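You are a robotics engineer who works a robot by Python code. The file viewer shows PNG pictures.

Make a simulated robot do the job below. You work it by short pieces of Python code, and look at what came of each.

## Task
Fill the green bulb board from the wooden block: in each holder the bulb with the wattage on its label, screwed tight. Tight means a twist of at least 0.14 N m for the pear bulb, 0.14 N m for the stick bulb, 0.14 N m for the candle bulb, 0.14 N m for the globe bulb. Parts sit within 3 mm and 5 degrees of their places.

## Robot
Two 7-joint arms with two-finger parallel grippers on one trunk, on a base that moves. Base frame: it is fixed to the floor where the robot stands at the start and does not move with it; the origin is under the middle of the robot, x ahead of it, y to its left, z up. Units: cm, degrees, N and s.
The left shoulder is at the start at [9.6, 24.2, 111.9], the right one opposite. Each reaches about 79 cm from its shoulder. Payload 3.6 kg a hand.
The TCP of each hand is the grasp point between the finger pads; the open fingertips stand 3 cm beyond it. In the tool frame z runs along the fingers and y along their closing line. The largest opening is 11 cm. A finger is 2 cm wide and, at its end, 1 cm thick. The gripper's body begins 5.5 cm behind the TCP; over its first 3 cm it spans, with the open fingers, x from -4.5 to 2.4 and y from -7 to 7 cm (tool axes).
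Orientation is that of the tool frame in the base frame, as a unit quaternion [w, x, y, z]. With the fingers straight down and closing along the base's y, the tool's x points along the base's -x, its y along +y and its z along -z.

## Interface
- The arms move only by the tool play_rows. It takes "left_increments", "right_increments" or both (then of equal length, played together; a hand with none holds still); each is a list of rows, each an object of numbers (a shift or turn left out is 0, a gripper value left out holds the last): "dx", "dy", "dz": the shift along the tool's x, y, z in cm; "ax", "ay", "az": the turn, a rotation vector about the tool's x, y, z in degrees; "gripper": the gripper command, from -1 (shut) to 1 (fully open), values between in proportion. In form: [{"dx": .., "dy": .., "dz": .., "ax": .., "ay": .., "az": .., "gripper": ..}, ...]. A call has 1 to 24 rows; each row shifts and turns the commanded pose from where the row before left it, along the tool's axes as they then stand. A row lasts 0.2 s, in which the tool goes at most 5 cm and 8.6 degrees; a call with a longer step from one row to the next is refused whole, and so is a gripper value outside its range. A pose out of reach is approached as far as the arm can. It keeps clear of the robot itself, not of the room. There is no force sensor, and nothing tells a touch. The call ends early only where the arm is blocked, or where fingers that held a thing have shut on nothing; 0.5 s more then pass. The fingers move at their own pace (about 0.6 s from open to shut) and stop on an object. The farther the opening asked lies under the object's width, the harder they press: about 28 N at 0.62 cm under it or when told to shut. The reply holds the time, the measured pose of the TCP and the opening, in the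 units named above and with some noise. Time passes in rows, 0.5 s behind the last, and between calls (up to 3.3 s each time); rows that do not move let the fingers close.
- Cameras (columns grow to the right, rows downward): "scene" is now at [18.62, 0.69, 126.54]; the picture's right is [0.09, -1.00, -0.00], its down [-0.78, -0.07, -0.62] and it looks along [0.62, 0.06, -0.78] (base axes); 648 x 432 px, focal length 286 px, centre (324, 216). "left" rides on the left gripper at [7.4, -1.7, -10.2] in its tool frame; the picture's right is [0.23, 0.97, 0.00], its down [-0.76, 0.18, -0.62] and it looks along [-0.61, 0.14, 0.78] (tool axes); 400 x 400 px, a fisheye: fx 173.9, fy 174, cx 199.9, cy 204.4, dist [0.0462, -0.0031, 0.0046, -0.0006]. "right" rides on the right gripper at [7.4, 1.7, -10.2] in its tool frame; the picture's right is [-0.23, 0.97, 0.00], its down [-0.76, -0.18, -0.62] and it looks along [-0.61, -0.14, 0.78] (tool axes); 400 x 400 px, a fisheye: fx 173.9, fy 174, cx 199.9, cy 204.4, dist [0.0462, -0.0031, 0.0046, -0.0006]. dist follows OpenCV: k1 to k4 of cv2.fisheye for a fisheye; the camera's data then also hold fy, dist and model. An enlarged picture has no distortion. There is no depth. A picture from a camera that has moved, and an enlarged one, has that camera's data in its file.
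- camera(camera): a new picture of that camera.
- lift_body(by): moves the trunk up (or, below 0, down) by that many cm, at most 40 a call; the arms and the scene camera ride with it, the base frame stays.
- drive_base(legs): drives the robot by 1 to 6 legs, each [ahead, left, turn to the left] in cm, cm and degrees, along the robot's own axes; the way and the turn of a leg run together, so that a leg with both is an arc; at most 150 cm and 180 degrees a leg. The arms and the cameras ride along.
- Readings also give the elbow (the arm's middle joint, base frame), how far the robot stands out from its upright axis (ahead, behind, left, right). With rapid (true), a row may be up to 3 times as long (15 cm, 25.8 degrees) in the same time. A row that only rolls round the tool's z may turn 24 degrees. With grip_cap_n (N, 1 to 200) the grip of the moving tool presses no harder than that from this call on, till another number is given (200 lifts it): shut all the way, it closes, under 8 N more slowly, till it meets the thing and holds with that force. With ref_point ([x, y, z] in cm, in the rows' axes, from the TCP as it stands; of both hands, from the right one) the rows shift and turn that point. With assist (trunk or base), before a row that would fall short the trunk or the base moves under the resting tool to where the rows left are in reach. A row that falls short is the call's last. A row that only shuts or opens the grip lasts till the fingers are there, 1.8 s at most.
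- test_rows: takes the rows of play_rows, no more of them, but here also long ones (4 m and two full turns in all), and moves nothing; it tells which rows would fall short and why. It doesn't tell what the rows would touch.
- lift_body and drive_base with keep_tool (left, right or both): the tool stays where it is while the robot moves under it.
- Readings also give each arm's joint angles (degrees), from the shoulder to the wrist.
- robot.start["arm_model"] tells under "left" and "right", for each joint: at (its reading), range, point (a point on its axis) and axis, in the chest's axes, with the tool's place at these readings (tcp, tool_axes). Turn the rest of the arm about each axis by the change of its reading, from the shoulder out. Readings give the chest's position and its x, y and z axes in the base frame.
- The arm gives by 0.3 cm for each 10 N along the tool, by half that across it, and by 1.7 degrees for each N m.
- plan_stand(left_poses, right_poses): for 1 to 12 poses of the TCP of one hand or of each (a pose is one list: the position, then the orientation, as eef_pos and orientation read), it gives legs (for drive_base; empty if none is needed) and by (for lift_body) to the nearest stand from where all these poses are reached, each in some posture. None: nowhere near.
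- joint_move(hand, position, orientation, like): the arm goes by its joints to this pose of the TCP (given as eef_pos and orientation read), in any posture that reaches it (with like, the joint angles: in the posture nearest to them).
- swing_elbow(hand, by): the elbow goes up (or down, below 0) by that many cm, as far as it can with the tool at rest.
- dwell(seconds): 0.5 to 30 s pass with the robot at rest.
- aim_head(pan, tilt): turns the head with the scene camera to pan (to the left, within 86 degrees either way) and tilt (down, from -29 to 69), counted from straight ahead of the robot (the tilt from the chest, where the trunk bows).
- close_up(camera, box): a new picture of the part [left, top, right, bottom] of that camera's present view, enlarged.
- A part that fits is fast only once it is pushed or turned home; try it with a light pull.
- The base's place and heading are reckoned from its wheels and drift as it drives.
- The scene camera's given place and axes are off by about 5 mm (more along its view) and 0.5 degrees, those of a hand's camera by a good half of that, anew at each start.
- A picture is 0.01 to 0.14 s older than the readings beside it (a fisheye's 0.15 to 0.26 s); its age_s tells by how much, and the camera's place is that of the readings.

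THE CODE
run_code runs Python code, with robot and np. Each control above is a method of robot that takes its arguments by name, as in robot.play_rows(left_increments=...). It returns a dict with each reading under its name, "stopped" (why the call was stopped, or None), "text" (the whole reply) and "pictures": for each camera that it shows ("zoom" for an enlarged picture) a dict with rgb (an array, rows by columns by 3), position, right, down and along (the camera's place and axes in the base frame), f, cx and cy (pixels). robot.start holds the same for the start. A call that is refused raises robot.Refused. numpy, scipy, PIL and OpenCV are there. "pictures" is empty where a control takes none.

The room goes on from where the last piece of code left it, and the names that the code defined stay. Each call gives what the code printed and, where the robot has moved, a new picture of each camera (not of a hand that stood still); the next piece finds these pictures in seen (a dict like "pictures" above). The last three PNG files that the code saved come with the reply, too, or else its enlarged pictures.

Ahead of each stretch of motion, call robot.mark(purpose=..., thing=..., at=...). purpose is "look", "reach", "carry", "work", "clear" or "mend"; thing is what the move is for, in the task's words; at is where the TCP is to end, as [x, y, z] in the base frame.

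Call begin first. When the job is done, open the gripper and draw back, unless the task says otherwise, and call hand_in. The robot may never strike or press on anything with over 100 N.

Request:
begin()

```text
The code runs in /workdir/runs/start0.
time: 0.0
left_eef_pos: [39.82, 10.34, 112.86]
left_orientation: [-0.001, -0.001, 1.0, 0.0]
left_grip_width: 10.98
left_joint angles: [131.0, 31.6, -84.4, 111.0, -102.4, 123.8, -139.8]
left_elbow: [34.07, 38.06, 125.81]
right_eef_pos: [34.35, -22.75, 107.53]
right_orientation: [0.0, -0.001, 1.0, 0.0]
right_grip_width: 11.03
right_joint angles: [118.1, 59.0, -73.2, 134.3, -111.0, 132.9, -148.6]
right_elbow: [27.15, -49.57, 117.47]
trunk travel left (down, up): [-23.6, 52.7]
robot x, y, heading: [-0.34, 0.17, -0.1]
stands out: [45.7, 27.0, 44.1, 56.2]
chest position: [7.7, 0.0, 112.18]
chest axes: [[0.9773, 0.0, -0.2116], [0.0, 1.0, 0.0001], [0.2116, -0.0001, 0.9773]]
head pan, tilt: [5.1, 51.4]
at 0 s; pictures: scene, right, left
```

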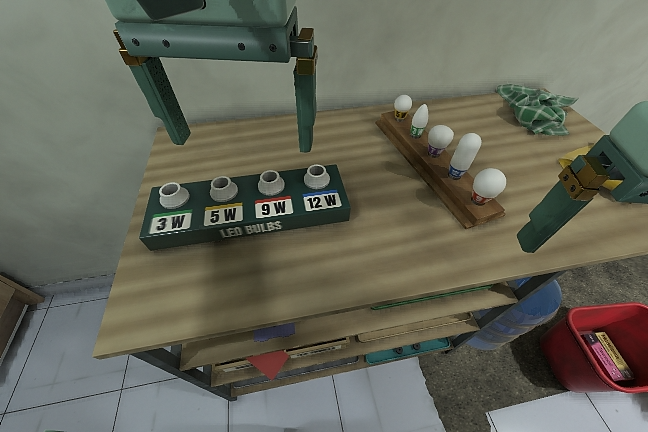

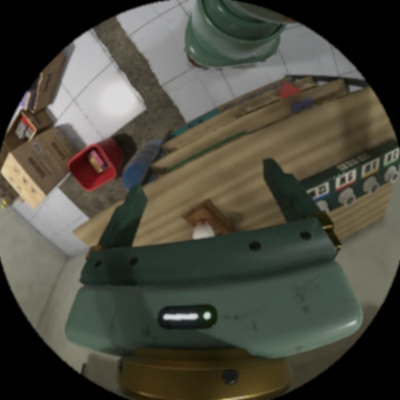

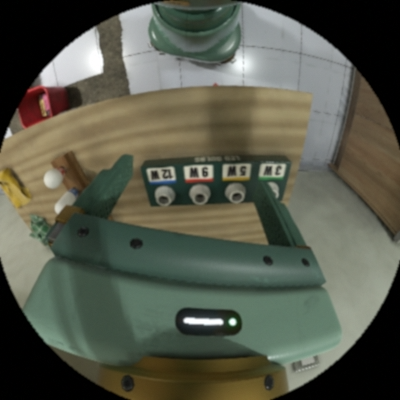

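```python
from PIL import Image
import json
print(robot.start.keys())
print(robot.start['arm_model'])
for k,v in robot.start['pictures'].items():
    print(k,{a:b for a,b in v.items() if a!='rgb'})
z1=robot.close_up(camera='scene',box=[370,85,520,235])
z2=robot.close_up(camera='scene',box=[130,150,360,260])
for z in (z1,z2):
    p=z['pictures']['zoom'];print(p['rgb'].shape,{a:b for a,b in p.items() if a!='rgb'})
print(z1['text'])
```

```text
dict_keys(['stopped', 'text', 'time', 'left_eef_pos', 'left_orientation', 'left_grip_width', 'left_joint angles', 'left_elbow', 'right_eef_pos', 'right_orientation', 'right_grip_width', 'right_joint angles', 'right_elbow', 'trunk travel left (down, up)', 'robot x, y, heading', 'stands out', 'chest position', 'chest axes', 'head pan, tilt', 'pictures', 'arm_model'])
{'left': {'at': [131.0, 31.56, -84.38, 110.96, -102.38, 123.84, -139.79], 'range': [[-66.0, 170.0], [-23.0, 147.0], [-147.0, 147.0], [2.0, 144.0], [-164.0, 164.0], [-164.0, 164.0], [-172.0, 172.0]], 'point': [[1.93, 17.38, 0.02], [1.93, 24.18, 0.02], [7.95, 29.08, 5.25], [22.95, 38.04, 18.68], [25.75, 29.55, 22.37], [27.25, 10.38, 26.06], [28.42, 10.38, 20.69]], 'axis': [[0.0, -1.0, 0.0001], [-0.6565, 0.0001, 0.7543], [-0.6428, -0.5234, -0.5594], [0.6921, -0.0835, -0.717], [-0.0769, 0.9791, -0.1883], [0.4401, 0.6621, 0.6066], [-0.2113, 0.0004, 0.9774]], 'slides': [False, False, False, False, False, False, False], 'tcp': [31.27, 10.37, 7.49], 'tool_axes': [[-0.9774, -0.0011, -0.2113], [-0.001, 1.0, -0.0006], [0.2113, -0.0004, -0.9774]]}, 'right': {'at': [118.14, 58.99, -73.25, 134.35, -110.98, 132.92, -148.57], 'range': [[-66.0, 170.0], [-23.0, 147.0], [-147.0, 147.0], [2.0, 144.0], [-164.0, 164.0], [-164.0, 164.0], [-172.0, 172.0]], 'point': [[1.93, -17.36, 0.02], [1.93,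 -24.16, 0.02], [6.18, -32.19, 2.3], [17.81, -49.47, 9.48], [20.9, -41.48, 13.96], [22.91, -22.83, 19.61], [24.08, -22.83, 14.23]], 'axis': [[0.0, -1.0, 0.0001], [0.4722, -0.0001, -0.8815], [0.4541, -0.8571, 0.2433], [-0.6699, -0.1484, 0.7275], [0.1027, 0.9519, 0.2887], [-0.3354, 0.7389, -0.5844], [0.2116, 0.0, -0.9773]], 'slides': [False, False, False, False, False, False, False], 'tcp': [26.94, -22.83, 1.04], 'tool_axes': [[-0.9773, 0.0, -0.2116], [0.0, 1.0, 0.0], [0.2116, 0.0, -0.9773]]}}
scene {'position': array([ 18.62,   0.69, 126.54]), 'right': array([ 8.92e-02, -9.96e-01, -1.00e-04]), 'down': array([-0.7792, -0.0697, -0.6229]), 'along': array([ 0.6204,  0.0556, -0.7823]), 'f': 285.5, 'cx': 324.0, 'cy': 216.0, 'age_s': 0.02}
right {'position': array([ 26.92, -21.14, 117.62]), 'right': array([0.2266, 0.974 , 0.0015]), 'down': array([ 0.7615, -0.1781,  0.6233]), 'along': array([ 0.6073, -0.1401, -0.782 ]), 'f': 173.9, 'cx': 199.9, 'cy': 204.4, 'fy': 174.0, 'dist': array([ 0.0462, -0.0031,  0.0046, -0.0006]), 'model': 'fisheye', 'age_s': 0.223}
left {'position': array([ 32.45,   8.59, 123.1 ]), 'right': array([-2.285e-01,  9.735e-01, -9.000e-04]), 'down': array([0.7623, 0.1795, 0.6219]), 'along': array([ 0.6056,  0.1415, -0.7831]), 'f': 173.9, 'cx': 199.9, 'cy': 204.4, 'fy': 174.0, 'dist': array([ 0.0462, -0.0031,  0.0046, -0.0006]), 'model': 'fisheye', 'age_s': 0.253}
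(432, 648, 3) {'position': array([ 18.62,   0.69, 126.54]), 'right': array([ 8.92e-02, -9.96e-01, -1.00e-04]), 'down': array([-0.7792, -0.0697, -0.6229]), 'along': array([ 0.6204,  0.0556, -0.7823]), 'f': 822.2, 'cx': -24.5, 'cy': 377.3, 'age_s': 0.02}
(432, 648, 3) {'position': array([ 18.62,   0.69, 126.54]), 'right': array([ 8.92e-02, -9.96e-01, -1.00e-04]), 'down': array([-0.7792, -0.0697, -0.6229]), 'along': array([ 0.6204,  0.0556, -0.7823]), 'f': 804.3, 'cx': 546.6, 'cy': 247.0, 'age_s': 0.02}
2.88 times; it has an f, cx and cy of its own
at 0 s; pictures: 002_zoom.png, 003_zoom.png
```

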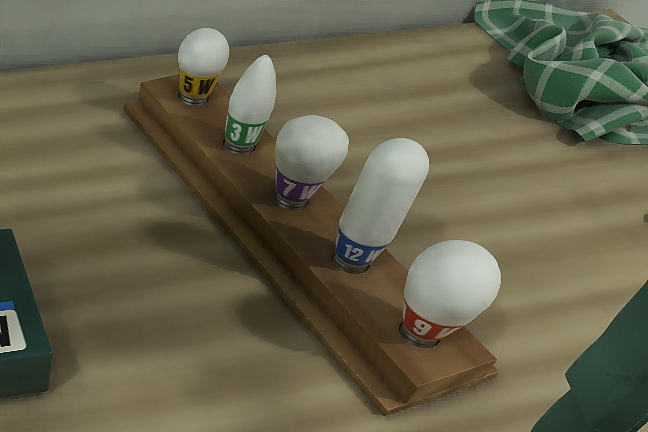

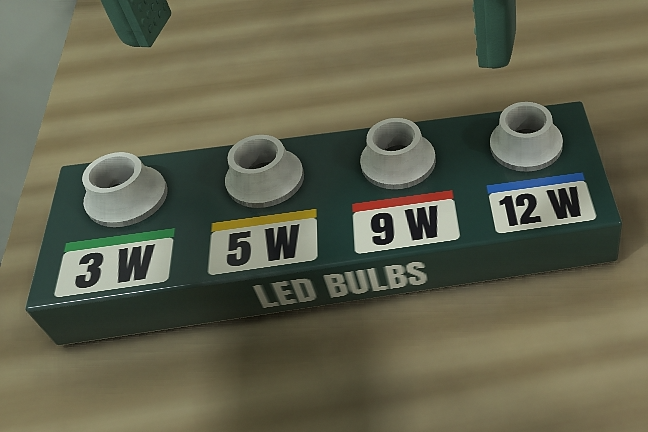

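```python
import cv2, pickle
from scipy.spatial.transform import Rotation as Rot
Z={}
def zoom(name,cam,box,save=True):
    p=robot.close_up(camera=cam,box=[float(b) for b in box])['pictures']['zoom']
    Z[name]=p
    if save: Image.fromarray(p['rgb']).save(name+'.png')
    return p
def info(p): return {a:b for a,b in p.items() if a!='rgb'}
Z['s_bulbs']=z1['pictures']['zoom'];Z['s_board']=z2['pictures']['zoom']
p=zoom('l_board','left',[135,135,305,235]);print(info(p),p['rgb'].shape)
p=zoom('l_bulbs','left',[30,140,110,220]);print(info(p))
p=zoom('r_bulbs','right',[170,185,240,255]);print(info(p))
```

```text
{'position': array([ 32.45,   8.59, 123.1 ]), 'right': array([-2.285e-01,  9.735e-01, -9.000e-04]), 'down': array([0.7623, 0.1795, 0.6219]), 'along': array([ 0.6056,  0.1415, -0.7831]), 'f': 356.1, 'cx': 145.4, 'cy': 248.2, 'age_s': 0.253} (400, 400, 3)
{'position': array([ 32.45,   8.59, 123.1 ]), 'right': array([-2.285e-01,  9.735e-01, -9.000e-04]), 'down': array([0.7623, 0.1795, 0.6219]), 'along': array([ 0.6056,  0.1415, -0.7831]), 'f': 450.5, 'cx': 652.8, 'cy': 295.1, 'age_s': 0.253}
{'position': array([ 26.92, -21.14, 117.62]), 'right': array([0.2266, 0.974 , 0.0015]), 'down': array([ 0.7615, -0.1781,  0.6233]), 'along': array([ 0.6073, -0.1401, -0.782 ]), 'f': 958.1, 'cx': 169.9, 'cy': 109.3, 'age_s': 0.223}
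at 0 s; pictures: l_board.png, l_bulbs.png, r_bulbs.png
```

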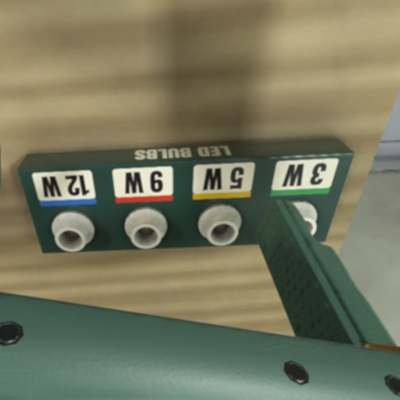

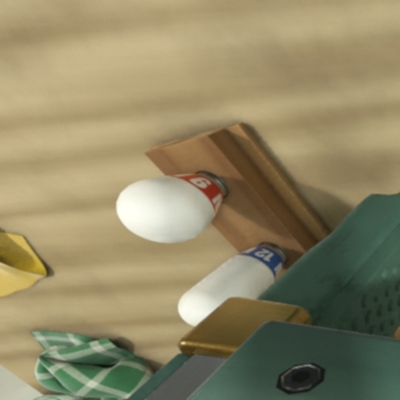

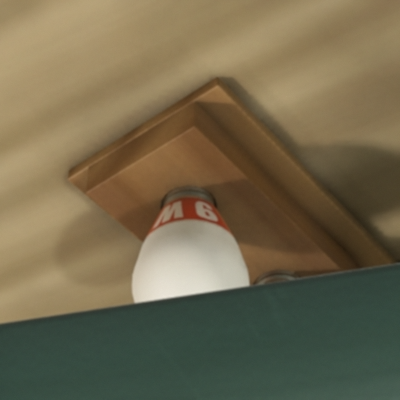

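```python
p=zoom('r_board','right',[300,135,400,235]);print(info(p),p['rgb'].shape)
p=zoom('s_h01','scene',[145,160,253,232]);print(info(p))
p=zoom('s_h23','scene',[242,148,350,220]);print(info(p))
```

```text
{'position': array([ 26.92, -21.14, 117.62]), 'right': array([0.2266, 0.974 , 0.0015]), 'down': array([ 0.7615, -0.1781,  0.6233]), 'along': array([ 0.6073, -0.1401, -0.782 ]), 'f': 163.8, 'cx': 48.4, 'cy': 351.2, 'age_s': 0.223} (400, 400, 3)
{'position': array([ 18.62,   0.69, 126.54]), 'right': array([ 8.92e-02, -9.96e-01, -1.00e-04]), 'down': array([-0.7792, -0.0697, -0.6229]), 'along': array([ 0.6204,  0.0556, -0.7823]), 'f': 1712.8, 'cx': 1074.0, 'cy': 336.0, 'age_s': 0.02}
{'position': array([ 18.62,   0.69, 126.54]), 'right': array([ 8.92e-02, -9.96e-01, -1.00e-04]), 'down': array([-0.7792, -0.0697, -0.6229]), 'along': array([ 0.6204,  0.0556, -0.7823]), 'f': 1712.8, 'cx': 492.0, 'cy': 408.0, 'age_s': 0.02}
at 0 s; pictures: r_board.png, s_h01.png, s_h23.png
```

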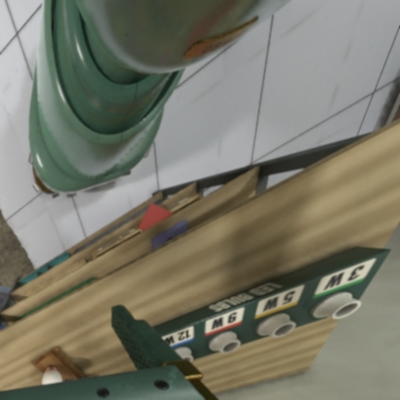

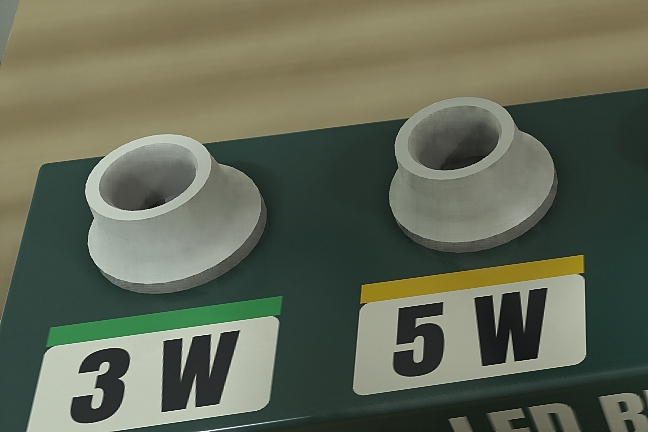

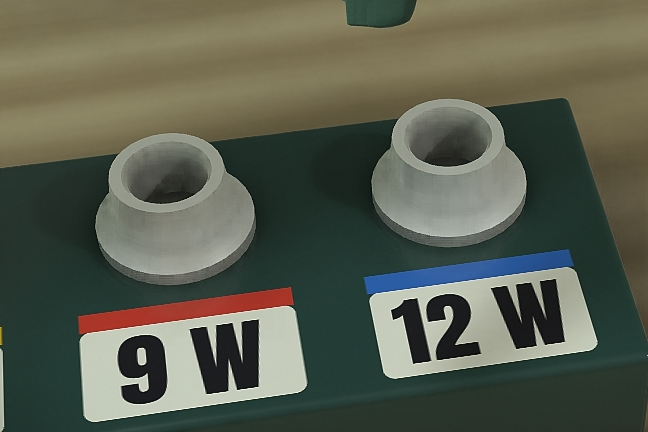

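```python
np.set_printoptions(precision=3,suppress=True,linewidth=160)
def camR(p):
    M=np.array([p['right'],p['down'],p['along']],float).T
    u,s,vt=np.linalg.svd(M);return u@vt
def ray(p,uv):
    u,v=uv
    if p.get('model')=='fisheye':
        K=np.array([[p['f'],0,p['cx']],[0,p['fy'],p['cy']],[0,0,1.]])
        x=cv2.fisheye.undistortPoints(np.array([[[u,v]]],float),K,np.array(p['dist'],float))[0,0]
        d=np.array([x[0],x[1],1])
    else: d=np.array([(u-p['cx'])/p['f'],(v-p['cy'])/p['f'],1])
    d=camR(p)@d
    return np.array(p['position'],float),d/np.linalg.norm(d)
def proj(p,X):
    X=np.atleast_2d(X);c=(X-p['position'])@camR(p)
    if p.get('model')=='fisheye':
        r=np.hypot(c[:,0],c[:,1]);th=np.arctan2(r,c[:,2]);k=p['dist']
        td=th*(1+k[0]*th**2+k[1]*th**4+k[2]*th**6+k[3]*th**8)
        return np.c_[p['cx']+p['f']*td*c[:,0]/r,p['cy']+p['fy']*td*c[:,1]/r]
    return np.c_[p['cx']+p['f']*c[:,0]/c[:,2],p['cy']+p['f']*c[:,1]/c[:,2]]
def tri(obs):
    A=np.zeros((3,3));b=np.zeros(3);rs=[]
    for p,uv in obs:
        if isinstance(p,str):p=Z[p]
        o,d=ray(p,uv);M=np.eye(3)-np.outer(d,d);A+=M;b+=M@o;rs.append((o,M))
    X=np.linalg.solve(A,b)
    return X,np.array([np.linalg.norm(M@(X-o)) for o,M in rs])
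def onz(p,uv,z):
    if isinstance(p,str):p=Z[p]
    o,d=ray(p,uv);return o+d*(z-o[2])/d[2]
print('h12',tri([('s_h23',(448,136)),('l_board',(70,240))]))
print('h9',tri([('s_h23',(166,172)),('l_board',(146,236.5)),('r_board',(230,346))]))
print('h5',tri([('s_h01',(455,138)),('l_board',(222,234)),('r_board',(284,329))]))
print('h3',tri([('s_h01',(148,177)),('r_board',(346,309.5))]))
print('block corner near-left bottom',tri([('s_bulbs',(385,414)),('l_bulbs',(245,123)),('r_bulbs',(219,77))]))
print('block corner near-right bottom',tri([('s_bulbs',(498,372)),('l_bulbs',(145,152)),('r_bulbs',(68,178))]))
print('block top corner near-left',tri([('s_bulbs',(416,388)),('l_bulbs',(209,135)),('r_bulbs',(195,125))]))
print('board top near-left',tri([('s_board',(26,308)),('l_board',(354,153)),('r_board',(390,249))]))
print('board bottom near-left',tri([('s_board',(57,346)),('l_board',(337,138)),('r_board',(354,247))]))
```

```text
h12 (array([59.741,  5.715, 88.776]), array([0.119, 0.119]))
h9 (array([58.54 , 14.839, 87.246]), array([0.227, 0.198, 0.102]))
h5 (array([55.894, 23.888, 87.367]), array([0.152, 0.164, 0.094]))
h3 (array([53.804, 33.459, 87.027]), array([0.022, 0.022]))
block corner near-left bottom (array([ 54.25 , -24.841,  80.63 ]), array([0.385, 0.229, 0.176]))
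block corner near-right bottom (array([ 58.357, -33.514,  81.548]), array([0.691, 0.615, 0.273]))
block top corner near-left (array([ 54.801, -26.164,  83.144]), array([0.497, 0.297, 0.225]))
board top near-left (array([43.704, 35.418, 84.785]), array([0.262, 0.43 , 0.3  ]))
board bottom near-left (array([43.643, 35.261, 80.671]), array([0.254, 0.461, 0.446]))
at 0 s; pictures: none, as the robot has not moved
```

```python
S=robot.start['pictures']['scene'];Z['s0']=S;Z['l0']=robot.start['pictures']['left'];Z['r0']=robot.start['pictures']['right']
for n,uv in dict(tFL=(93,356),tFR=(647,250),tBL=(157,126),tBR=(560,89)).items(): print(n,onz(S,uv,80.6))
print(tri([('s0',(93,356)),('l0',(312,94))]))
for n,uv in dict(b5=(194,98),b3=(240,145),b7=(293,200),b12=(352,262),b9=(420,335)).items(): print(n,onz('s_bulbs',uv,83.2))
print({k:v for k,v in robot.start.items() if k not in('pictures','arm_model','text')})
p=zoom('s_b53','scene',[365,85,473,157])
p=zoom('s_b712','scene',[400,118,508,190])
p=zoom('s_b9','scene',[430,158,538,230])
```

```text
tFL [25.638 35.633 80.6  ]
tFR [ 52.328 -57.206  80.6  ]
tBL [82.436 52.457 80.6  ]
tBR [113.24  -66.288  80.6  ]
(array([25.357, 34.139, 82.501]), array([0.041, 0.041]))
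b5 [ 87.631 -13.388  83.2  ]
b3 [ 80.751 -16.829  83.2  ]
b7 [ 73.654 -20.308  83.2  ]
b12 [ 66.669 -23.674  83.2  ]
b9 [ 59.557 -26.994  83.2  ]
{'stopped': None, 'time': 0.0, 'left_eef_pos': [39.82, 10.34, 112.86], 'left_orientation': [-0.001, -0.001, 1.0, 0.0], 'left_grip_width': 10.98, 'left_joint angles': [131.0, 31.6, -84.4, 111.0, -102.4, 123.8, -139.8], 'left_elbow': [34.07, 38.06, 125.81], 'right_eef_pos': [34.35, -22.75, 107.53], 'right_orientation': [0.0, -0.001, 1.0, 0.0], 'right_grip_width': 11.03, 'right_joint angles': [118.1, 59.0, -73.2, 134.3, -111.0, 132.9, -148.6], 'right_elbow': [27.15, -49.57, 117.47], 'trunk travel left (down, up)': [-23.6, 52.7], 'robot x, y, heading': [-0.34, 0.17, -0.1], 'stands out': [45.7, 27.0, 44.1, 56.2], 'chest position': [7.7, 0.0, 112.18], 'chest axes': [[0.9773, 0.0, -0.2116], [0.0, 1.0, 0.0001], [0.2116, -0.0001, 0.9773]], 'head pan, tilt': [5.1, 51.4]}
at 0 s; pictures: s_b53.png, s_b712.png, s_b9.png
```

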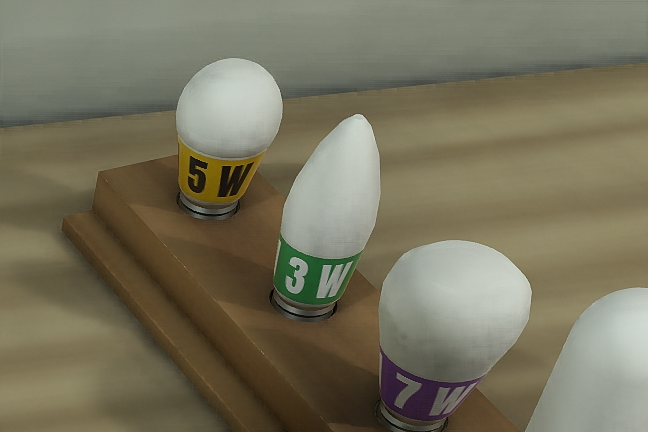

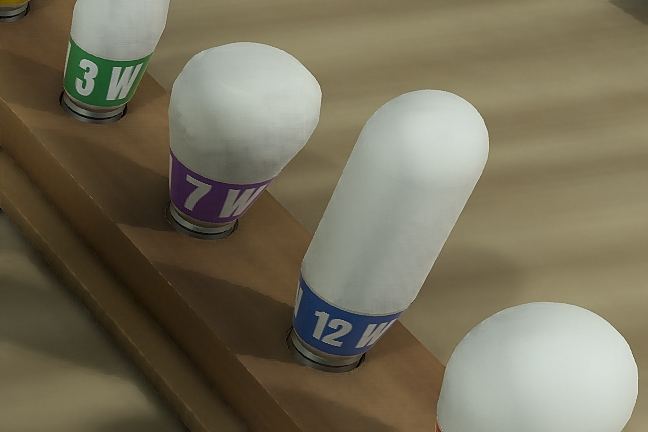

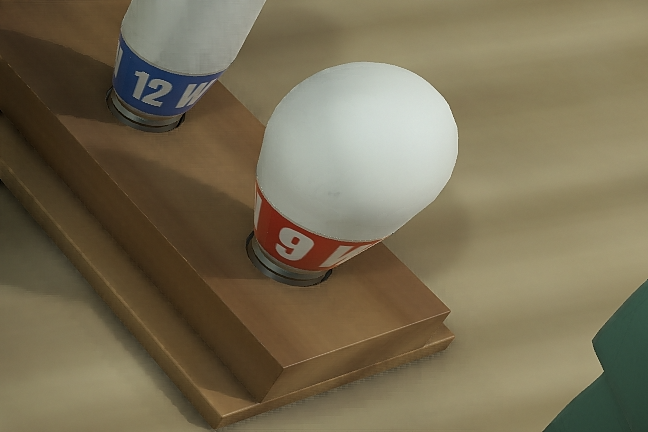

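```python
R0=np.diag([-1.,1,-1])
def Ryaw(y): return Rot.from_euler('z',y,degrees=True).as_matrix()@R0
def quat(R):
    q=Rot.from_matrix(R).as_quat();return [float(q[3]),float(q[0]),float(q[1]),float(q[2])]
def qR(q): return Rot.from_quat([q[1],q[2],q[3],q[0]]).as_matrix()
B=dict(b5=[87.6,-13.4,88.5],b3=[80.75,-16.8,88.5],b12=[66.7,-23.7,91],b9=[59.6,-27,90.5])
H=dict(b3=[53.7,33.5,93],b5=[55.9,24,93],b9=[58.3,14.9,95],b12=[60.6,5.7,96])
def P(p,y=0): return [float(a) for a in p]+quat(Ryaw(y))
for hand in ('right','left'):
  for k in B:
    for nm,ps in (('bulb',[P(B[k])]),('holder',[P(H[k])]),('both',[P(B[k]),P(H[k])])):
        r=robot.plan_stand(**{hand+'_poses':ps});print(hand,k,nm,r['text'])
  r=robot.plan_stand(**{hand+'_poses':[P(B[k]) for k in B]+[P(H[k]) for k in H]});print(hand,'all',r['text'])
```

```text
right b5 bulb legs: [[15.0, -22.5, 0.0], [0.0, 0.0, 60.0]]
by: -10.0
right b5 holder legs: [[7.5, 7.5, 0.0], [0.0, 0.0, 15.0]]
by: -10.0
right b5 both legs: [[15.0, -22.5, 0.0], [0.0, 0.0, 60.0]]
by: -10.0
right b3 bulb legs: [[7.5, 0.0, 0.0], [0.0, 0.0, 30.0]]
by: -10.0
right b3 holder legs: [[0.0, 15.0, 0.0], [0.0, 0.0, 30.0]]
by: 0.0
right b3 both legs: [[7.5, 7.5, 0.0], [0.0, 0.0, 30.0]]
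by: -10.0
right b12 bulb legs: [[7.5, 0.0, 0.0]]
by: -10.0
right b12 holder legs: [[7.5, 7.5, 0.0]]
by: -10.0
right b12 both legs: [[7.5, 7.5, 0.0]]
by: -10.0
right b9 bulb legs: []
by: -10.0
right b9 holder legs: [[7.5, 7.5, 0.0], [0.0, 0.0, 15.0]]
by: 0.0
right b9 both legs: [[7.5, 7.5, 0.0], [0.0, 0.0, 15.0]]
by: 0.0
right all legs: [[7.5, -7.5, 0.0], [0.0, 0.0, 60.0]]
by: -10.0
left b5 bulb legs: [[15.0, -22.5, 0.0], [0.0, 0.0, -30.0]]
by: -10.0
left b5 holder legs: []
by: 0.0
left b5 both legs: [[15.0, -22.5, 0.0], [0.0, 0.0, -30.0]]
by: -10.0
left b3 bulb legs: [[15.0, -22.5, 0.0], [0.0, 0.0, -15.0]]
by: -10.0
left b3 holder legs: []
by: 0.0
left b3 both legs: [[15.0, -22.5, 0.0], [0.0, 0.0, -15.0]]
by: -10.0
left b12 bulb legs: [[15.0, -22.5, 0.0]]
by: -10.0
left b12 holder legs: [[7.5, 0.0, 0.0]]
by: 0.0
left b12 both legs: [[15.0, -22.5, 0.0]]
by: -10.0
left b9 bulb legs: [[15.0, -22.5, 0.0]]
by: 0.0
left b9 holder legs: []
by: -10.0
left b9 both legs: [[15.0, -22.5, 0.0]]
by: 0.0
left all legs: [[15.0, -22.5, 0.0], [0.0, 0.0, -30.0]]
by: -10.0
at 0 s; pictures: scene
```

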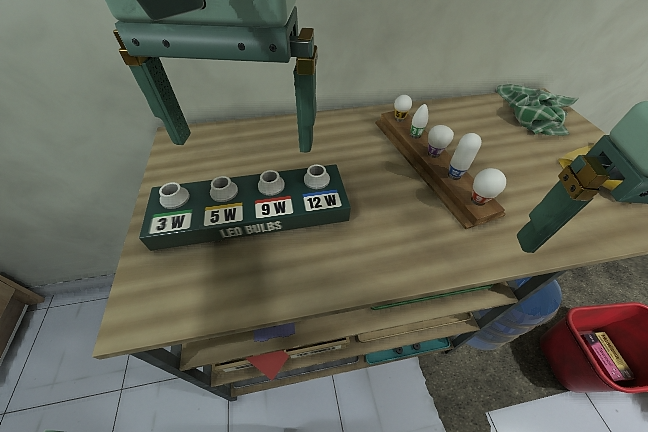

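```python
for n in ('l0','r0'):
    Image.fromarray(Z[n]['rgb']).resize((1000,1000),Image.LANCZOS).save(n+'.png')
p=zoom('l_base','left',[120,0,280,120])
```

```text
at 0 s; pictures: l0.png, r0.png, l_base.png
```

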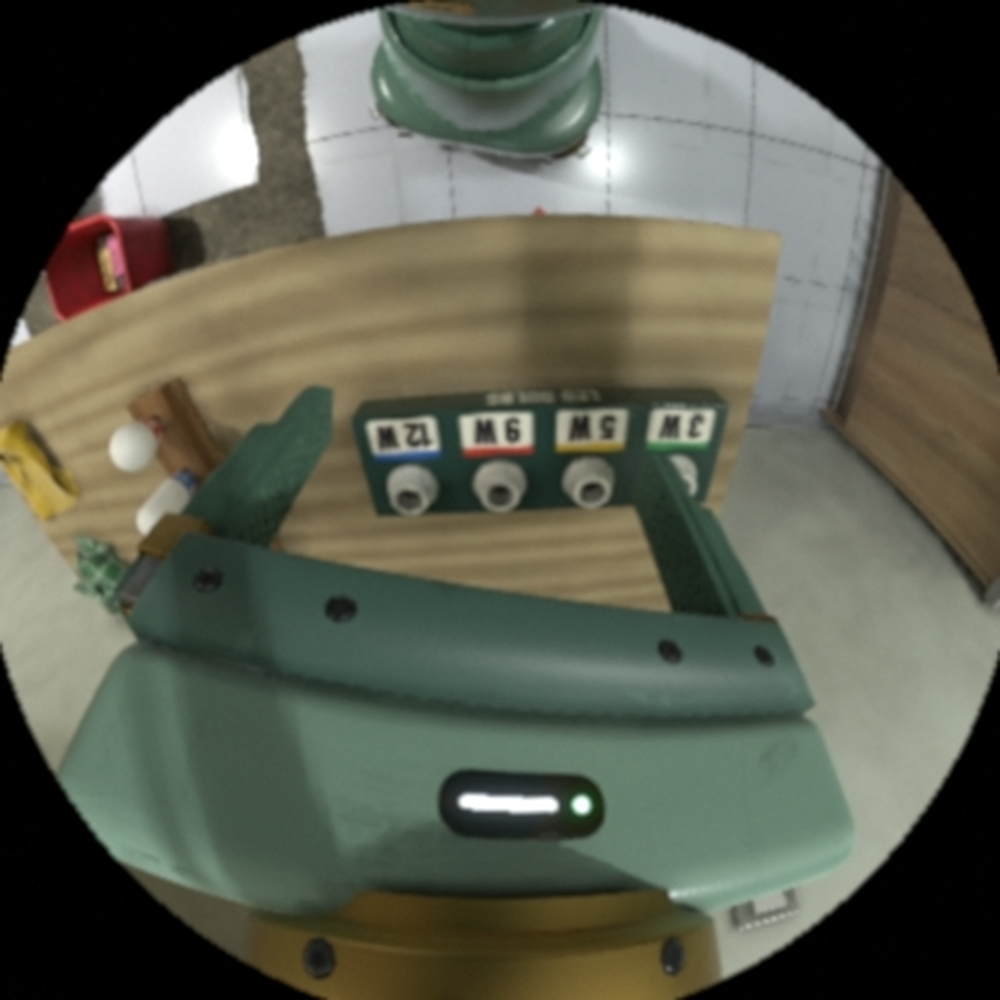

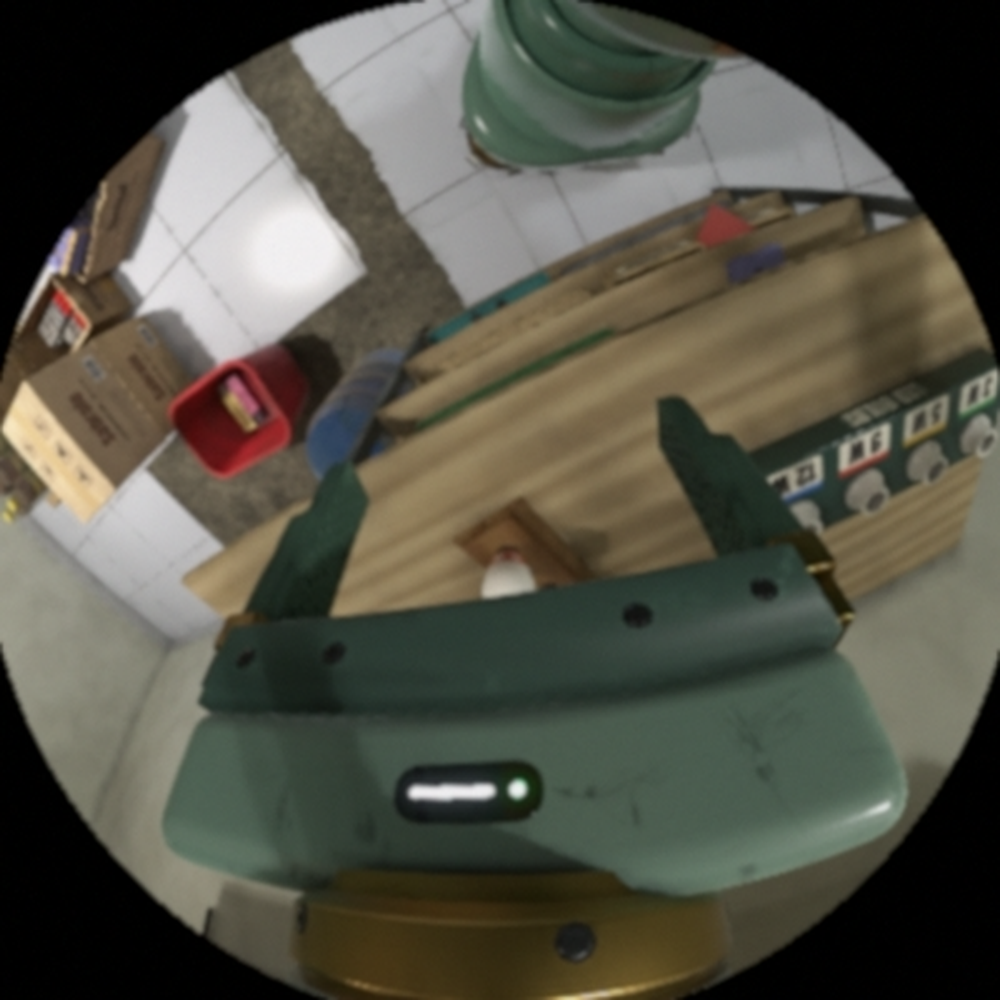

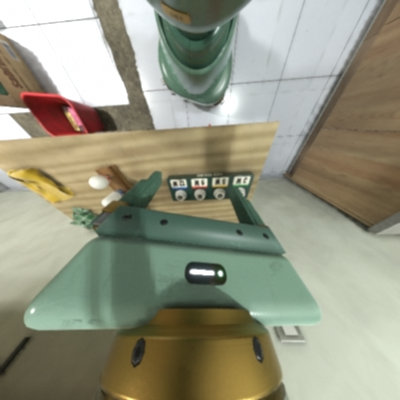

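```python
for uv in [(378,100),(400,128),(450,145),(520,156),(570,150),(598,100)]:
    print('base l',onz('l0',np.array(uv)/2.5,10),onz('l0',np.array(uv)/2.5,20))
for uv in [(465,120),(490,160),(540,168),(600,163),(670,145),(698,110)]:
    print('base r',onz('r0',np.array(uv)/2.5,10),onz('r0',np.array(uv)/2.5,20))
print('leg foot L',tri([('s0',(232,400)),('r0',(722/2.5,190/2.5))]),onz('s0',(232,400),0),onz('r0',(722/2.5,190/2.5),0))
print('leg foot R',onz('s0',(447,349),0),onz('r0',(425/2.5,328/2.5),0))
print('red tip',tri([('s0',(273,380)),('r0',(716/2.5,204/2.5)),('l0',(540/2.5,208/2.5))]))
print('blue',tri([('s0',(295,335)),('r0',(728/2.5,262/2.5))]))
print('bottle',onz('s0',(485,349),0),onz('r0',(395/2.5,350/2.5),0))
print('bucket',onz('s0',(555,375),0),onz('r0',(285/2.5,348/2.5),0))
print('wall', onz('s0',(30,287),0),onz('s0',(110,277),0), onz('l0',(750/2.5,425/2.5),0))
print('cabinet', onz('l0',(822/2.5,412/2.5),0),onz('l0',(880/2.5,175/2.5),0))
AM=robot.start['arm_model']
def fk(hand,q,full=False):
    m=AM[hand];R=np.eye(3);t=np.zeros(3);pts=[];axs=[]
    for i in range(7):
        a=np.array(m['axis'][i]);a=a/np.linalg.norm(a);p=np.array(m['point'][i])
        pts.append(R@p+t);axs.append(R@a)
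        Ri=Rot.from_rotvec(a*np.radians(q[i]-m['at'][i])).as_matrix()
        t=R@(p-Ri@p)+t;R=R@Ri
    X=R@np.array(m['tcp'])+t;T=R@np.array(m['tool_axes']).T
    return (X,T,np.array(pts),np.array(axs)) if full else (X,T)
st=robot.start
C=np.array(st['chest axes']).T;c=np.array(st['chest position'])
for h in('left','right'):
    X,T,pts,axs=fk(h,st[h+'_joint angles'],True);print(C@X+c,C@T,pts@C.T+c)
    X,T,pts,axs=fk(h,[0,0,0,0,0,0,0],True);print(X,T,pts,axs)
p=zoom('s_shelf','scene',[110,260,600,432])
```

```text
base l [ 10.128 -25.191  10.   ] [ 12.102 -22.204  20.   ]
base l [ 16.372 -18.705  10.   ] [ 17.793 -16.291  20.   ]
base l [18.684 -6.411 10.   ] [19.902 -5.084 20.   ]
base l [17.865  9.828 10.   ] [19.155  9.718 20.   ]
base l [13.314 20.552 10.   ] [15.006 19.494 20.   ]
base l [-0.602 23.542 10.   ] [ 2.32 22.22 20.  ]
base r [  4.357 -23.383  10.   ] [  6.454 -23.174  20.   ]
base r [ 14.696 -20.316  10.   ] [ 15.832 -20.392  20.   ]
base r [ 18.817 -10.022  10.   ] [ 19.57  -11.055  20.   ]
base r [19.818  3.422 10.   ] [20.478  1.14  20.   ]
base r [17.197 20.414 10.   ] [18.1   16.553 20.   ]
base r [ 9.153 28.594 10.   ] [10.804 23.973 20.   ]
leg foot L (array([28.295, 35.262,  3.578]), array([0.394, 0.394])) [28.187 36.144  0.   ] [28.726 37.169  0.   ]
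leg foot R [ 53.524 -47.207   0.   ] [ 51.873 -47.578   0.   ]
red tip (array([30.189, 14.901, 42.341]), array([0.08 , 0.239, 0.244]))
blue (array([37.992,  9.306, 56.475]), array([0.101, 0.101]))
bottle [ 54.924 -62.847   0.   ] [ 55.64  -57.674   0.   ]
bucket [ 47.599 -87.73    0.   ] [ 44.893 -89.387   0.   ]
wall [ 63.828 144.357  -0.   ] [ 72.132 109.531   0.   ] [ 71.072 106.105   0.   ]
cabinet [ 56.787 133.335   0.   ] [-23.8   112.497   0.   ]
[ 39.855  10.387 112.87 ] [[-1.    -0.001  0.   ]
 [-0.001  1.    -0.   ]
 [-0.    -0.    -1.   ]] [[  9.59   17.38  111.793]
 [  9.59   24.18  111.794]
 [ 16.577  29.085 115.63 ]
 [ 34.074  38.058 125.578]
 [ 37.593  29.567 128.588]
 [ 39.843  10.396 131.869]
 [ 39.854  10.396 126.373]]
[  1.959  24.158 -78.987] [[-1.    -0.     0.001]
 [-0.     1.    -0.   ]
 [-0.001 -0.    -1.   ]] [[  1.93   17.38    0.02 ]
 [  1.931  24.18    0.019]
 [  1.929  24.18   -9.341]
 [  4.858  24.174 -31.183]
 [  1.952  24.172 -40.407]
 [  1.957  24.172 -59.986]
 [  1.955  24.164 -65.482]] [[ 0.    -1.     0.   ]
 [ 1.     0.     0.001]
 [-0.001  0.     1.   ]
 [ 0.    -1.     0.   ]
 [-0.001  0.     1.   ]
 [-0.    -0.866  0.5  ]
 [-0.001  0.     1.   ]]
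[ 34.279 -22.828 107.506] [[-1.     0.     0.001]
 [ 0.     1.     0.001]
 [-0.001  0.001 -1.   ]] [[  9.59  -17.36  111.789]
 [  9.59  -24.16  111.789]
 [ 14.226 -32.191 113.113]
 [ 27.11  -49.475 117.66 ]
 [ 31.085 -41.492 121.392]
 [ 34.26  -22.849 126.507]
 [ 34.268 -22.843 121.002]]
[  1.972 -24.18  -78.993] [[-1.    -0.     0.001]
 [-0.     1.    -0.   ]
 [-0.001 -0.    -1.   ]] [[  1.93  -17.36    0.02 ]
 [  1.929 -24.16    0.021]
 [  1.938 -24.165  -9.346]
 [  4.864 -24.165 -31.183]
 [  1.95  -24.171 -40.401]
 [  1.962 -24.18  -59.991]
 [  1.961 -24.178 -65.497]] [[ 0.    -1.     0.   ]
 [-1.    -0.    -0.001]
 [ 0.001 -0.    -1.   ]
 [ 0.    -1.     0.   ]
 [ 0.001 -0.    -1.   ]
 [ 0.    -0.866 -0.5  ]
 [ 0.001 -0.    -1.   ]]
at 0 s; pictures: s_shelf.png
```

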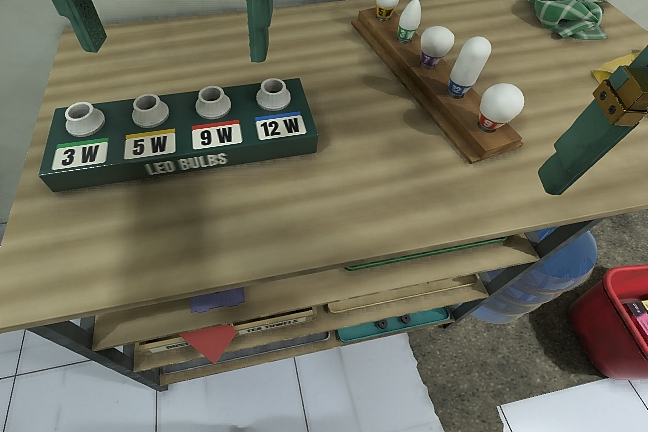

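```python
def row_between(p0,Ra,p1,Rb,g=None):
    d=Ra.T@(np.array(p1,float)-p0);a=Rot.from_matrix(Ra.T@Rb).as_rotvec(degrees=True)
    r=dict(dx=d[0],dy=d[1],dz=d[2],ax=a[0],ay=a[1],az=a[2]);r={k:float(v) for k,v in r.items()}
    if g is not None:r['gripper']=float(g)
    return r
pr=np.array(st['right_eef_pos']);Rr=qR(st['right_orientation'])
pl=np.array(st['left_eef_pos']);Rl=qR(st['left_orientation'])
for p in [B['b9'],B['b12'],B['b3'],B['b5'],H['b12'],H['b9']]:
    print(p,robot.test_rows(right_increments=[row_between(pr,Rr,p,Ryaw(0))])['text'])
for p in [H['b12'],H['b9'],H['b5'],H['b3']]:
    print(p,robot.test_rows(left_increments=[row_between(pl,Rl,p,Ryaw(0))])['text'])
for x in (70,73,76,80,84,88,92):
    print(x,robot.test_rows(right_increments=[row_between(pr,Rr,[x,-24,90],Ryaw(0))])['text'])
```

```text
[59.6, -27, 90.5] every row is in reach
[66.7, -23.7, 91] right hand would fall short: row 1 (row 1: joint 7 at its end (1 is at the shoulder); short by 4.9 cm and 0.0 degrees; another posture of the arm reaches the last pose; with assist the robot looks for a place from which the rows are in reach)
[80.75, -16.8, 88.5] right hand would fall short: row 1 (row 1: joint 7 at its end (1 is at the shoulder); short by 18.9 cm and 0.0 degrees; no clear posture reaches the last pose from here; it does with the base 10.0 cm ahead and 0.0 to the left and the trunk moved by -15.0; with assist the robot looks for a place from which the rows are in reach)
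[87.6, -13.4, 88.5] right hand would fall short: row 1 (row 1: joint 7 at its end (1 is at the shoulder); short by 26.1 cm and 0.0 degrees; no clear posture reaches the last pose from here; it does with the base 20.0 cm ahead and 0.0 to the left and the trunk moved by -15.0; with assist the robot looks for a place from which the rows are in reach)
[60.6, 5.7, 96] every row is in reach
[58.3, 14.9, 95] right hand would fall short: row 1 (row 1: joint 2 at its end (1 is at the shoulder); short by 3.2 cm and 0.0 degrees; no clear posture reaches the last pose from here; it does with the base 10.0 cm ahead and 0.0 to the left; it does with the tool turned by [21.0, -21.0, 0.0] degrees about the base axes; with assist the robot looks for a place from which the rows are in reach)
[60.6, 5.7, 96] every row is in reach
[58.3, 14.9, 95] every row is in reach
[55.9, 24, 93] every row is in reach
[53.7, 33.5, 93] every row is in reach
70 right hand would fall short: row 1 (row 1: joint 7 at its end (1 is at the shoulder); short by 9.0 cm and 0.0 degrees; another posture of the arm reaches the last pose; with assist the robot looks for a place from which the rows are in reach)
73 right hand would fall short: row 1 (row 1: joint 7 at its end (1 is at the shoulder); short by 12.4 cm and 0.0 degrees; the last pose is in reach with the trunk moved by -10.0 cm; with assist the robot looks for a place from which the rows are in reach)
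76 right hand would fall short: row 1 (row 1: joint 7 at its end (1 is at the shoulder); short by 15.8 cm and 0.0 degrees; the last pose is in reach with the trunk moved by -20.0 cm; with assist the robot looks for a place from which the rows are in reach)
80 right hand would fall short: row 1 (row 1: joint 7 at its end (1 is at the shoulder); short by 20.3 cm and 0.0 degrees; no clear posture reaches the last pose from here; it does with the base 10.0 cm ahead and 0.0 to the left and the trunk moved by -15.0; with assist the robot looks for a place from which the rows are in reach)
84 right hand would fall short: row 1 (row 1: joint 7 at its end (1 is at the shoulder); short by 24.7 cm and 0.0 degrees; no clear posture reaches the last pose from here; it does with the base 20.0 cm ahead and 0.0 to the left; with assist the robot looks for a place from which the rows are in reach)
88 right hand would fall short: row 1 (row 1: joint 7 at its end (1 is at the shoulder); short by 29.0 cm and 0.0 degrees; no clear posture reaches the last pose from here; it does with the base 20.0 cm ahead and 0.0 to the left and the trunk moved by -15.0; with assist the robot looks for a place from which the rows are in reach)
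92 right hand would fall short: row 1 (row 1: joint 7 at its end (1 is at the shoulder); short by 33.3 cm and 0.0 degrees; no clear posture reaches the last pose from here; it does with the base 30.0 cm ahead and 0.0 to the left; with assist the robot looks for a place from which the rows are in reach)
at 0 s; pictures: scene
```

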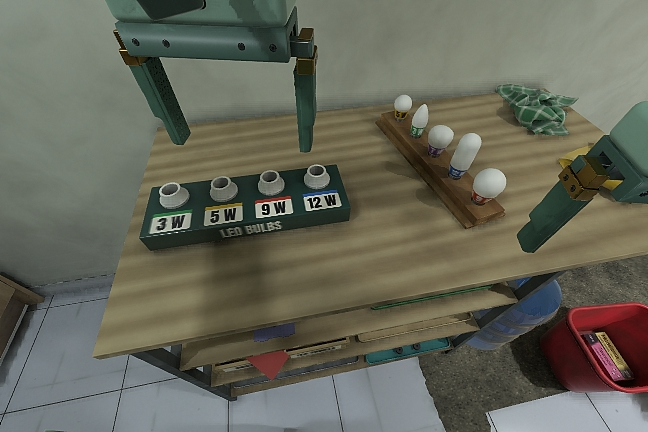

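```python
nT=np.array([np.cos(np.radians(16.1)),np.sin(np.radians(16.1)),0]);tT=np.array([-nT[1],nT[0],0])
def test_stand(n,t,hd,wps):
    c0=n*nT+t*tT;Rz=Rot.from_euler('z',-hd,degrees=True).as_matrix()
    rows=[];p=pr;y0=0
    for (w,y) in wps:
        w2=Rz@(np.array(w,float)-c0)+np.array([-.34,.17,0]);y2=y-hd
        d=Ryaw(y0).T@(w2-p);rows.append(dict(dx=float(d[0]),dy=float(d[1]),dz=float(d[2]),az=float(-(y2-y0))));p=w2;y0=y2
    return robot.test_rows(right_increments=rows)['text']
up=np.array([0,0,1.])
for (n,t,hd) in [(6,-8,51),(6,-10,55)]:
    print(n,t,hd,n*nT+t*tT)
    for k in B:
        for yb in (26,-10):
            b=np.array(B[k]);h=np.array(H[k])
            print(' ',k,yb,test_stand(n,t,hd,[(b+12*up,yb),(b,yb),(b+10*up,yb),(h+8*up,yb),(h,yb),(h,yb-130),(h,yb-260)])[:150])
```

```text
6 -8 51 [ 7.983 -6.022  0.   ]
  b5 26 right hand would fall short: row 1, 2, 3, 4 (row 1: joint 1, 7 at its end (1 is at the shoulder); short by 30.0 cm and 16.0 degrees; another posture o
  b5 -10 right hand would fall short: row 1, 3 (row 1: joint 1, 7 at its end (1 is at the shoulder); short by 18.1 cm and 24.0 degrees; another posture of the 
  b3 26 right hand would fall short: row 1, 2, 3, 4 (row 1: joint 1, 7 at its end (1 is at the shoulder); short by 26.7 cm and 16.0 degrees; another posture o
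  b3 -10 every row is in reach
  b12 26 right hand would fall short: row 1, 2, 3, 4 (row 1: joint 7 at its end (1 is at the shoulder); short by 23.0 cm and 16.0 degrees; another posture of t
  b12 -10 every row is in reach
  b9 26 right hand would fall short: row 1, 2, 3, 4 (row 1: joint 4 at its end (1 is at the shoulder); short by 22.3 cm and 15.0 degrees; another posture of t
  b9 -10 right hand would fall short: row 1 (row 1: joint 4 at its end (1 is at the shoulder); short by 22.3 cm and 38.0 degrees; another posture of the arm re
6 -10 55 [ 8.538 -7.944  0.   ]
  b5 26 right hand would fall short: row 1, 2, 3, 4 (row 1: joint 1, 7 at its end (1 is at the shoulder); short by 31.0 cm and 19.0 degrees; another posture o
  b5 -10 right hand would fall short: row 1, 2, 3 (row 1: joint 7 at its end (1 is at the shoulder); short by 24.6 cm and 34.0 degrees; another posture of the 
  b3 26 right hand would fall short: row 1, 2, 3, 4 (row 1: joint 7 at its end (1 is at the shoulder); short by 28.7 cm and 19.0 degrees; another posture of t
  b3 -10 every row is in reach
  b12 26 right hand would fall short: row 1, 2, 3, 4 (row 1: joint 7 at its end (1 is at the shoulder); short by 16.3 cm and 13.0 degrees; another posture of t
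  b12 -10 every row is in reach
  b9 26 right hand would fall short: row 1, 2, 3, 4 (row 1: joint 4 at its end (1 is at the shoulder); short by 26.7 cm and 21.0 degrees; another posture of t
  b9 -10 right hand would fall short: row 1, 2, 3 (row 1: joint 4 at its end (1 is at the shoulder); short by 26.7 cm and 47.0 degrees; another posture of the
at 0 s; pictures: scene
```

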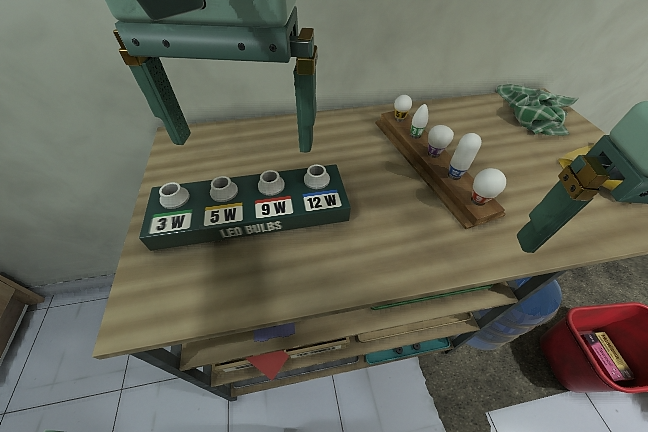

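```python
from scipy.optimize import least_squares
def ik(hand,p,R,Cm,cp,ez,q0):
    def f(q):
        X,T,pts,_=fk(hand,q,True)
        return np.r_[Cm@X+cp-p,10*Rot.from_matrix((Cm@T)@R.T).as_rotvec(),0.05*((Cm@pts[3]+cp)[2]-ez)]
    s=least_squares(f,q0,x_scale=30);return s.x,np.abs(s.fun).max()
def chest_for(n,t,hd):
    Rz=Rot.from_euler('z',hd,degrees=True).as_matrix()
    return Rz@C,Rz@(c-np.array([-.34,.17,0]))+n*nT+t*tT
qr=np.array(st['right_joint angles'])
for stand in [(6,-8,51),(8,-10,41)]:
    Cm,cp=chest_for(*stand);print(stand,Cm@np.array([1.93,-24.16,0])+cp)
    for nm,D in (('B',B),('H',H)):
        for k in D:
            for dz in (0,8):
              for ez in (115,108):
                q,e=ik('right',np.array(D[k])+dz*up,Ryaw(0),Cm,cp,ez,qr)
                print(nm,k,dz,ez,q.round(0),round(e,2))
```

```text
(6, -8, 51) [ 33.138 -13.62  111.769]
B b5 0 115 [ 135.   75. -147.   61.  -96.   87. -175.] 0.0
B b5 0 108 [ 245.  102. -230.   61. -133.  109. -183.] 0.0
B b5 8 115 [ 135.   78. -125.   61. -119.  110. -183.] 0.0
B b5 8 108 [  66.   74.  -29.   61. -163.  137. -202.] 0.0
B b3 0 115 [  40.   98.  -45.   86. -107.   88. -165.] 0.0
B b3 0 108 [ 151.   99. -139.   86. -132.  109. -174.] 0.0
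B b3 8 115 [  58.   98.  -46.   86. -120.  110. -174.] 0.0
B b3 8 108 [ 168.   99. -138.   86. -150.  135. -190.] 0.0
B b12 0 115 [  90.  124.  -88.  120. -117.   96. -162.] 0.0
B b12 0 108 [ 115.  125.  -99.  120. -134.  116. -172.] 0.0
B b12 8 115 [  93.  125.  -74.  119. -120.  117. -173.] 0.0
B b12 8 108 [ 119.  122.  -86.  119. -145.  143. -188.] 0.0
B b9 0 115 [  93.  139.  -93.  132. -119.   95. -165.] 0.0
B b9 0 108 [ 111.  140.  -97.  132. -134.  115. -175.] 0.0
B b9 8 115 [  96.  140.  -76.  131. -118.  115. -175.] 0.0
B b9 8 108 [ 114.  137.  -81.  131. -139.  140. -188.] 0.0
H b3 0 115 [ 109.   19. -102.   74. -112.  100. -106.] 0.0
H b3 0 108 [  94.   19.  -75.   74. -144.  123. -118.] 0.0
H b3 8 115 [ 108.   19.  -83.   72. -131.  124. -119.] 0.0
H b3 8 108 [  92.   13.  -55.   72. -181.  159. -148.] 0.0
H b5 0 115 [ 110.   38. -101.   98. -115.  100. -101.] 0.0
H b5 0 108 [  92.   38.  -76.   98. -139.  122. -113.] 0.0
H b5 8 115 [ 108.   38.  -84.   95. -127.  123. -113.] 0.0
H b5 8 108 [  91.   33.  -59.   95. -164.  155. -137.] 0.0
H b9 0 115 [ 113.   56.  -99.  113. -118.  106. -106.] 0.0
H b9 0 108 [  89.   54.  -69.  113. -139.  128. -118.] 0.0
H b9 8 115 [ 110.   54.  -81.  110. -127.  129. -118.] 0.0
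H b9 8 108 [  88.   48.  -52.  110. -169.  169. -150.] 0.0
H b12 0 115 [ 122.   73. -106.  123. -119.  109. -115.] 0.0
H b12 0 108 [  77.   71.  -54.  123. -138.  131. -127.] 0.0
H b12 8 115 [ 115.   71.  -83.  119. -125.  132. -127.] 0.0
H b12 8 108 [  81.   64.  -41.  119. -173.  180. -166.] 0.02
(8, -10, 41) [ 33.913 -19.239 111.769]
B b5 0 115 [ 299.  119. -309.   63.  -97.   87. -168.] 0.0
B b5 0 108 [  85.   64.  -71.   63. -133.  109. -176.] 0.0
B b5 8 115 [ 117.   65. -106.   63. -119.  110. -176.] 0.0
B b5 8 108 [  83.   61.  -49.   63. -161.  136. -194.] 0.0
B b3 0 115 [ 135.   76. -138.   88. -108.   88. -157.] 0.0
B b3 0 108 [  66.   78.  -54.   88. -132.  109. -166.] 0.0
B b3 8 115 [ 134.   79. -121.   89. -120.  110. -166.] 0.0
B b3 8 108 [  66.   76.  -38.   89. -149.  135. -181.] 0.0
B b12 0 115 [  80.  108.  -77.  125. -118.   96. -151.] 0.0
B b12 0 108 [ 124.  109. -111.  125. -134.  116. -161.] 0.0
B b12 8 115 [  86.  108.  -65.  123. -120.  117. -161.] 0.0
B b12 8 108 [ 135.  106. -103.  123. -143.  142. -176.] 0.0
B b9 0 115 [  89.  122.  -88.  138. -121.   95. -151.] 0.0
B b9 0 108 [ 115.  123. -103.  138. -134.  115. -161.] 0.0
B b9 8 115 [  93.  122.  -71.  137. -117.  115. -161.] 0.0
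B b9 8 108 [ 120.  120.  -87.  137. -136.  139. -174.] 0.0
H b3 0 115 [ 110.   -4. -105.   53. -105.   99. -114.] 0.0
H b3 0 108 [  93.   -5.  -71.   53. -152.  124. -128.] 0.0
H b3 8 115 [ 107.   -5.  -80.   50. -136.  125. -128.] 0.0
H b3 8 108 [  90.  -15.  -38.   50. -218.  168. -173.] 0.0
H b5 0 115 [ 109.   18. -100.   84. -114.  100. -104.] 0.0
H b5 0 108 [  94.   17.  -78.   84. -141.  123. -116.] 0.0
H b5 8 115 [ 107.   17.  -83.   82. -129.  124. -117.] 0.0
H b5 8 108 [  92.   12.  -60.   82. -173.  157. -143.] 0.0
H b9 0 115 [ 110.   35.  -96.  103. -118.  106. -105.] 0.0
H b9 0 108 [  93.   34.  -73.  103. -142.  129. -118.] 0.0
H b9 8 115 [ 108.   34.  -79.  100. -130.  130. -119.] 0.0
H b9 8 108 [  91.   28.  -56.  100. -179.  173. -155.] 0.0
H b12 0 115 [ 112.   53.  -95.  116. -119.  109. -111.] 0.0
H b12 0 108 [  89.   51.  -68.  116. -140.  131. -123.] 0.0
H b12 8 115 [ 109.   51.  -77.  113. -128.  133. -124.] 0.0
H b12 8 108 [  90.   44.  -52.  113. -177.  180. -163.] 0.02
at 0 s; pictures: none, as the robot has not moved
```

```python
def tangent_rz(p,uv,ax):
    # closest approach of a ray to a vertical axis: (r,z)
    if isinstance(p,str):p=Z[p]
    o,d=ray(p,uv);s=-((o[:2]-ax[:2])@d[:2])/(d[:2]@d[:2]);X=o+s*d
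    v=X[:2]-ax[:2]
    return np.sign(d[0]*v[1]-d[1]*v[0])*np.linalg.norm(v),X[2]
def circ(cx,cy,z,r,n=72):
    a=np.linspace(0,2*np.pi,n,endpoint=False);return np.c_[cx+r*np.cos(a),cy+r*np.sin(a),np.full(n,z)]
def overlay(p,curves,fn,box=None,s=2,cols=None):
    if isinstance(p,str):p=Z[p]
    im=cv2.resize(p['rgb'],None,fx=s,fy=s,interpolation=cv2.INTER_CUBIC)
    for i,cv in enumerate(curves):
        uv=(proj(p,cv))*s-0.5
        cv2.polylines(im,[np.round(uv*16).astype(np.int32)],True,(255,0,0) if cols is None else cols[i],1,cv2.LINE_AA,4)
    if box is not None: im=im[int(box[1]*s):int(box[3]*s),int(box[0]*s):int(box[2]*s)]
    if fn: Image.fromarray(im).save(fn)
    return im
AX=dict(b5=onz('s_b53',(209,203),83.2),b3=onz('s_b53',(304,300),83.2),b7=onz('s_b712',(202,215),83.2),b12=onz('s_b712',(326,342),83.2),b9=onz('s_b9',(290,252),83.2))
print(AX)
for k,pn,uvs in [('b5','s_b53',[(176,110),(283,110),(178,140),(265,155),(179,183),(243,198),(180,200),(239,207)]),
 ('b3','s_b53',[(358,114),(320,145),(379,155),(297,178),(381,190),(282,215),(374,225),(279,238),(362,255),(273,280),(340,298)]),
 ('b12','s_b712',[(372,118),(487,165),(335,190),(455,230),(303,262),(415,302),(301,278),(402,315),(293,322),(369,350)]),
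 ('b9','s_b9',[(270,115),(450,175),(258,170),(405,222),(256,190),(382,240),(255,235),(335,267)])]:
    print(k,np.array([tangent_rz(pn,uv,AX[k]) for uv in uvs]).round(2).tolist())
for nm,pn,uvs in [('h9','s_h23',[(108,174),(225,170),(122,174),(212,170),(166,133),(166,212),(166,142),(166,203)])]:
    X=np.array([onz(pn,uv,87.3) for uv in uvs]);print(np.linalg.norm(X[0::2]-X[1::2],axis=1),(X[0::2]+X[1::2])/2)
for (n,t,hd) in [(8,-10,45)]:
    for k in B:
        for yb in (-12,-18):
            b=np.array(B[k]);h=np.array(H[k])
            print(' ',k,yb,test_stand(n,t,hd,[([72,-5,104],0),(b+8*up,yb),(b,yb),(b+6*up,yb),(h+6*up,30),(h,45),(h,-100),(h,-260)])[:150])
```

```text
{'b5': array([ 87.722, -13.387,  83.2  ]), 'b3': array([ 80.892, -16.803,  83.2  ]), 'b7': array([ 73.866, -20.208,  83.2  ]), 'b12': array([ 66.973, -23.649,  83.2  ]), 'b9': array([ 59.922, -27.082,  83.2  ])}
b5 [[2.24, 87.3], [-2.1, 88.01], [1.9, 85.95], [-1.84, 85.89], [1.47, 83.94], [-1.38, 83.72], [1.27, 83.13], [-1.31, 83.26]]
b3 [[0.05, 91.55], [1.09, 90.05], [-1.15, 90.11], [1.6, 88.53], [-1.62, 88.72], [1.78, 86.84], [-1.77, 87.21], [1.66, 85.8], [-1.68, 85.81], [1.44, 83.84], [-1.37, 83.67]]
b12 [[1.74, 92.33], [-2.05, 92.0], [1.88, 89.36], [-2.11, 89.38], [1.87, 86.19], [-2.06, 86.17], [1.71, 85.51], [-1.88, 85.47], [1.33, 83.56], [-1.44, 83.55]]
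b9 [[2.68, 88.06], [-2.65, 88.74], [2.16, 85.83], [-2.37, 86.4], [1.91, 85.03], [-2.12, 85.36], [1.21, 83.24], [-1.41, 83.48]]
[3.831 2.944 3.757 2.9  ] [[58.669 15.027 87.3  ]
 [58.671 15.012 87.3  ]
 [58.682 15.049 87.3  ]
 [58.667 15.046 87.3  ]]
  b5 -12 every row is in reach
  b5 -18 every row is in reach
  b3 -12 every row is in reach
  b3 -18 every row is in reach
  b12 -12 every row is in reach
  b12 -18 every row is in reach
  b9 -12 every row is in reach
  b9 -18 every row is in reach
at 0 s; pictures: scene
```

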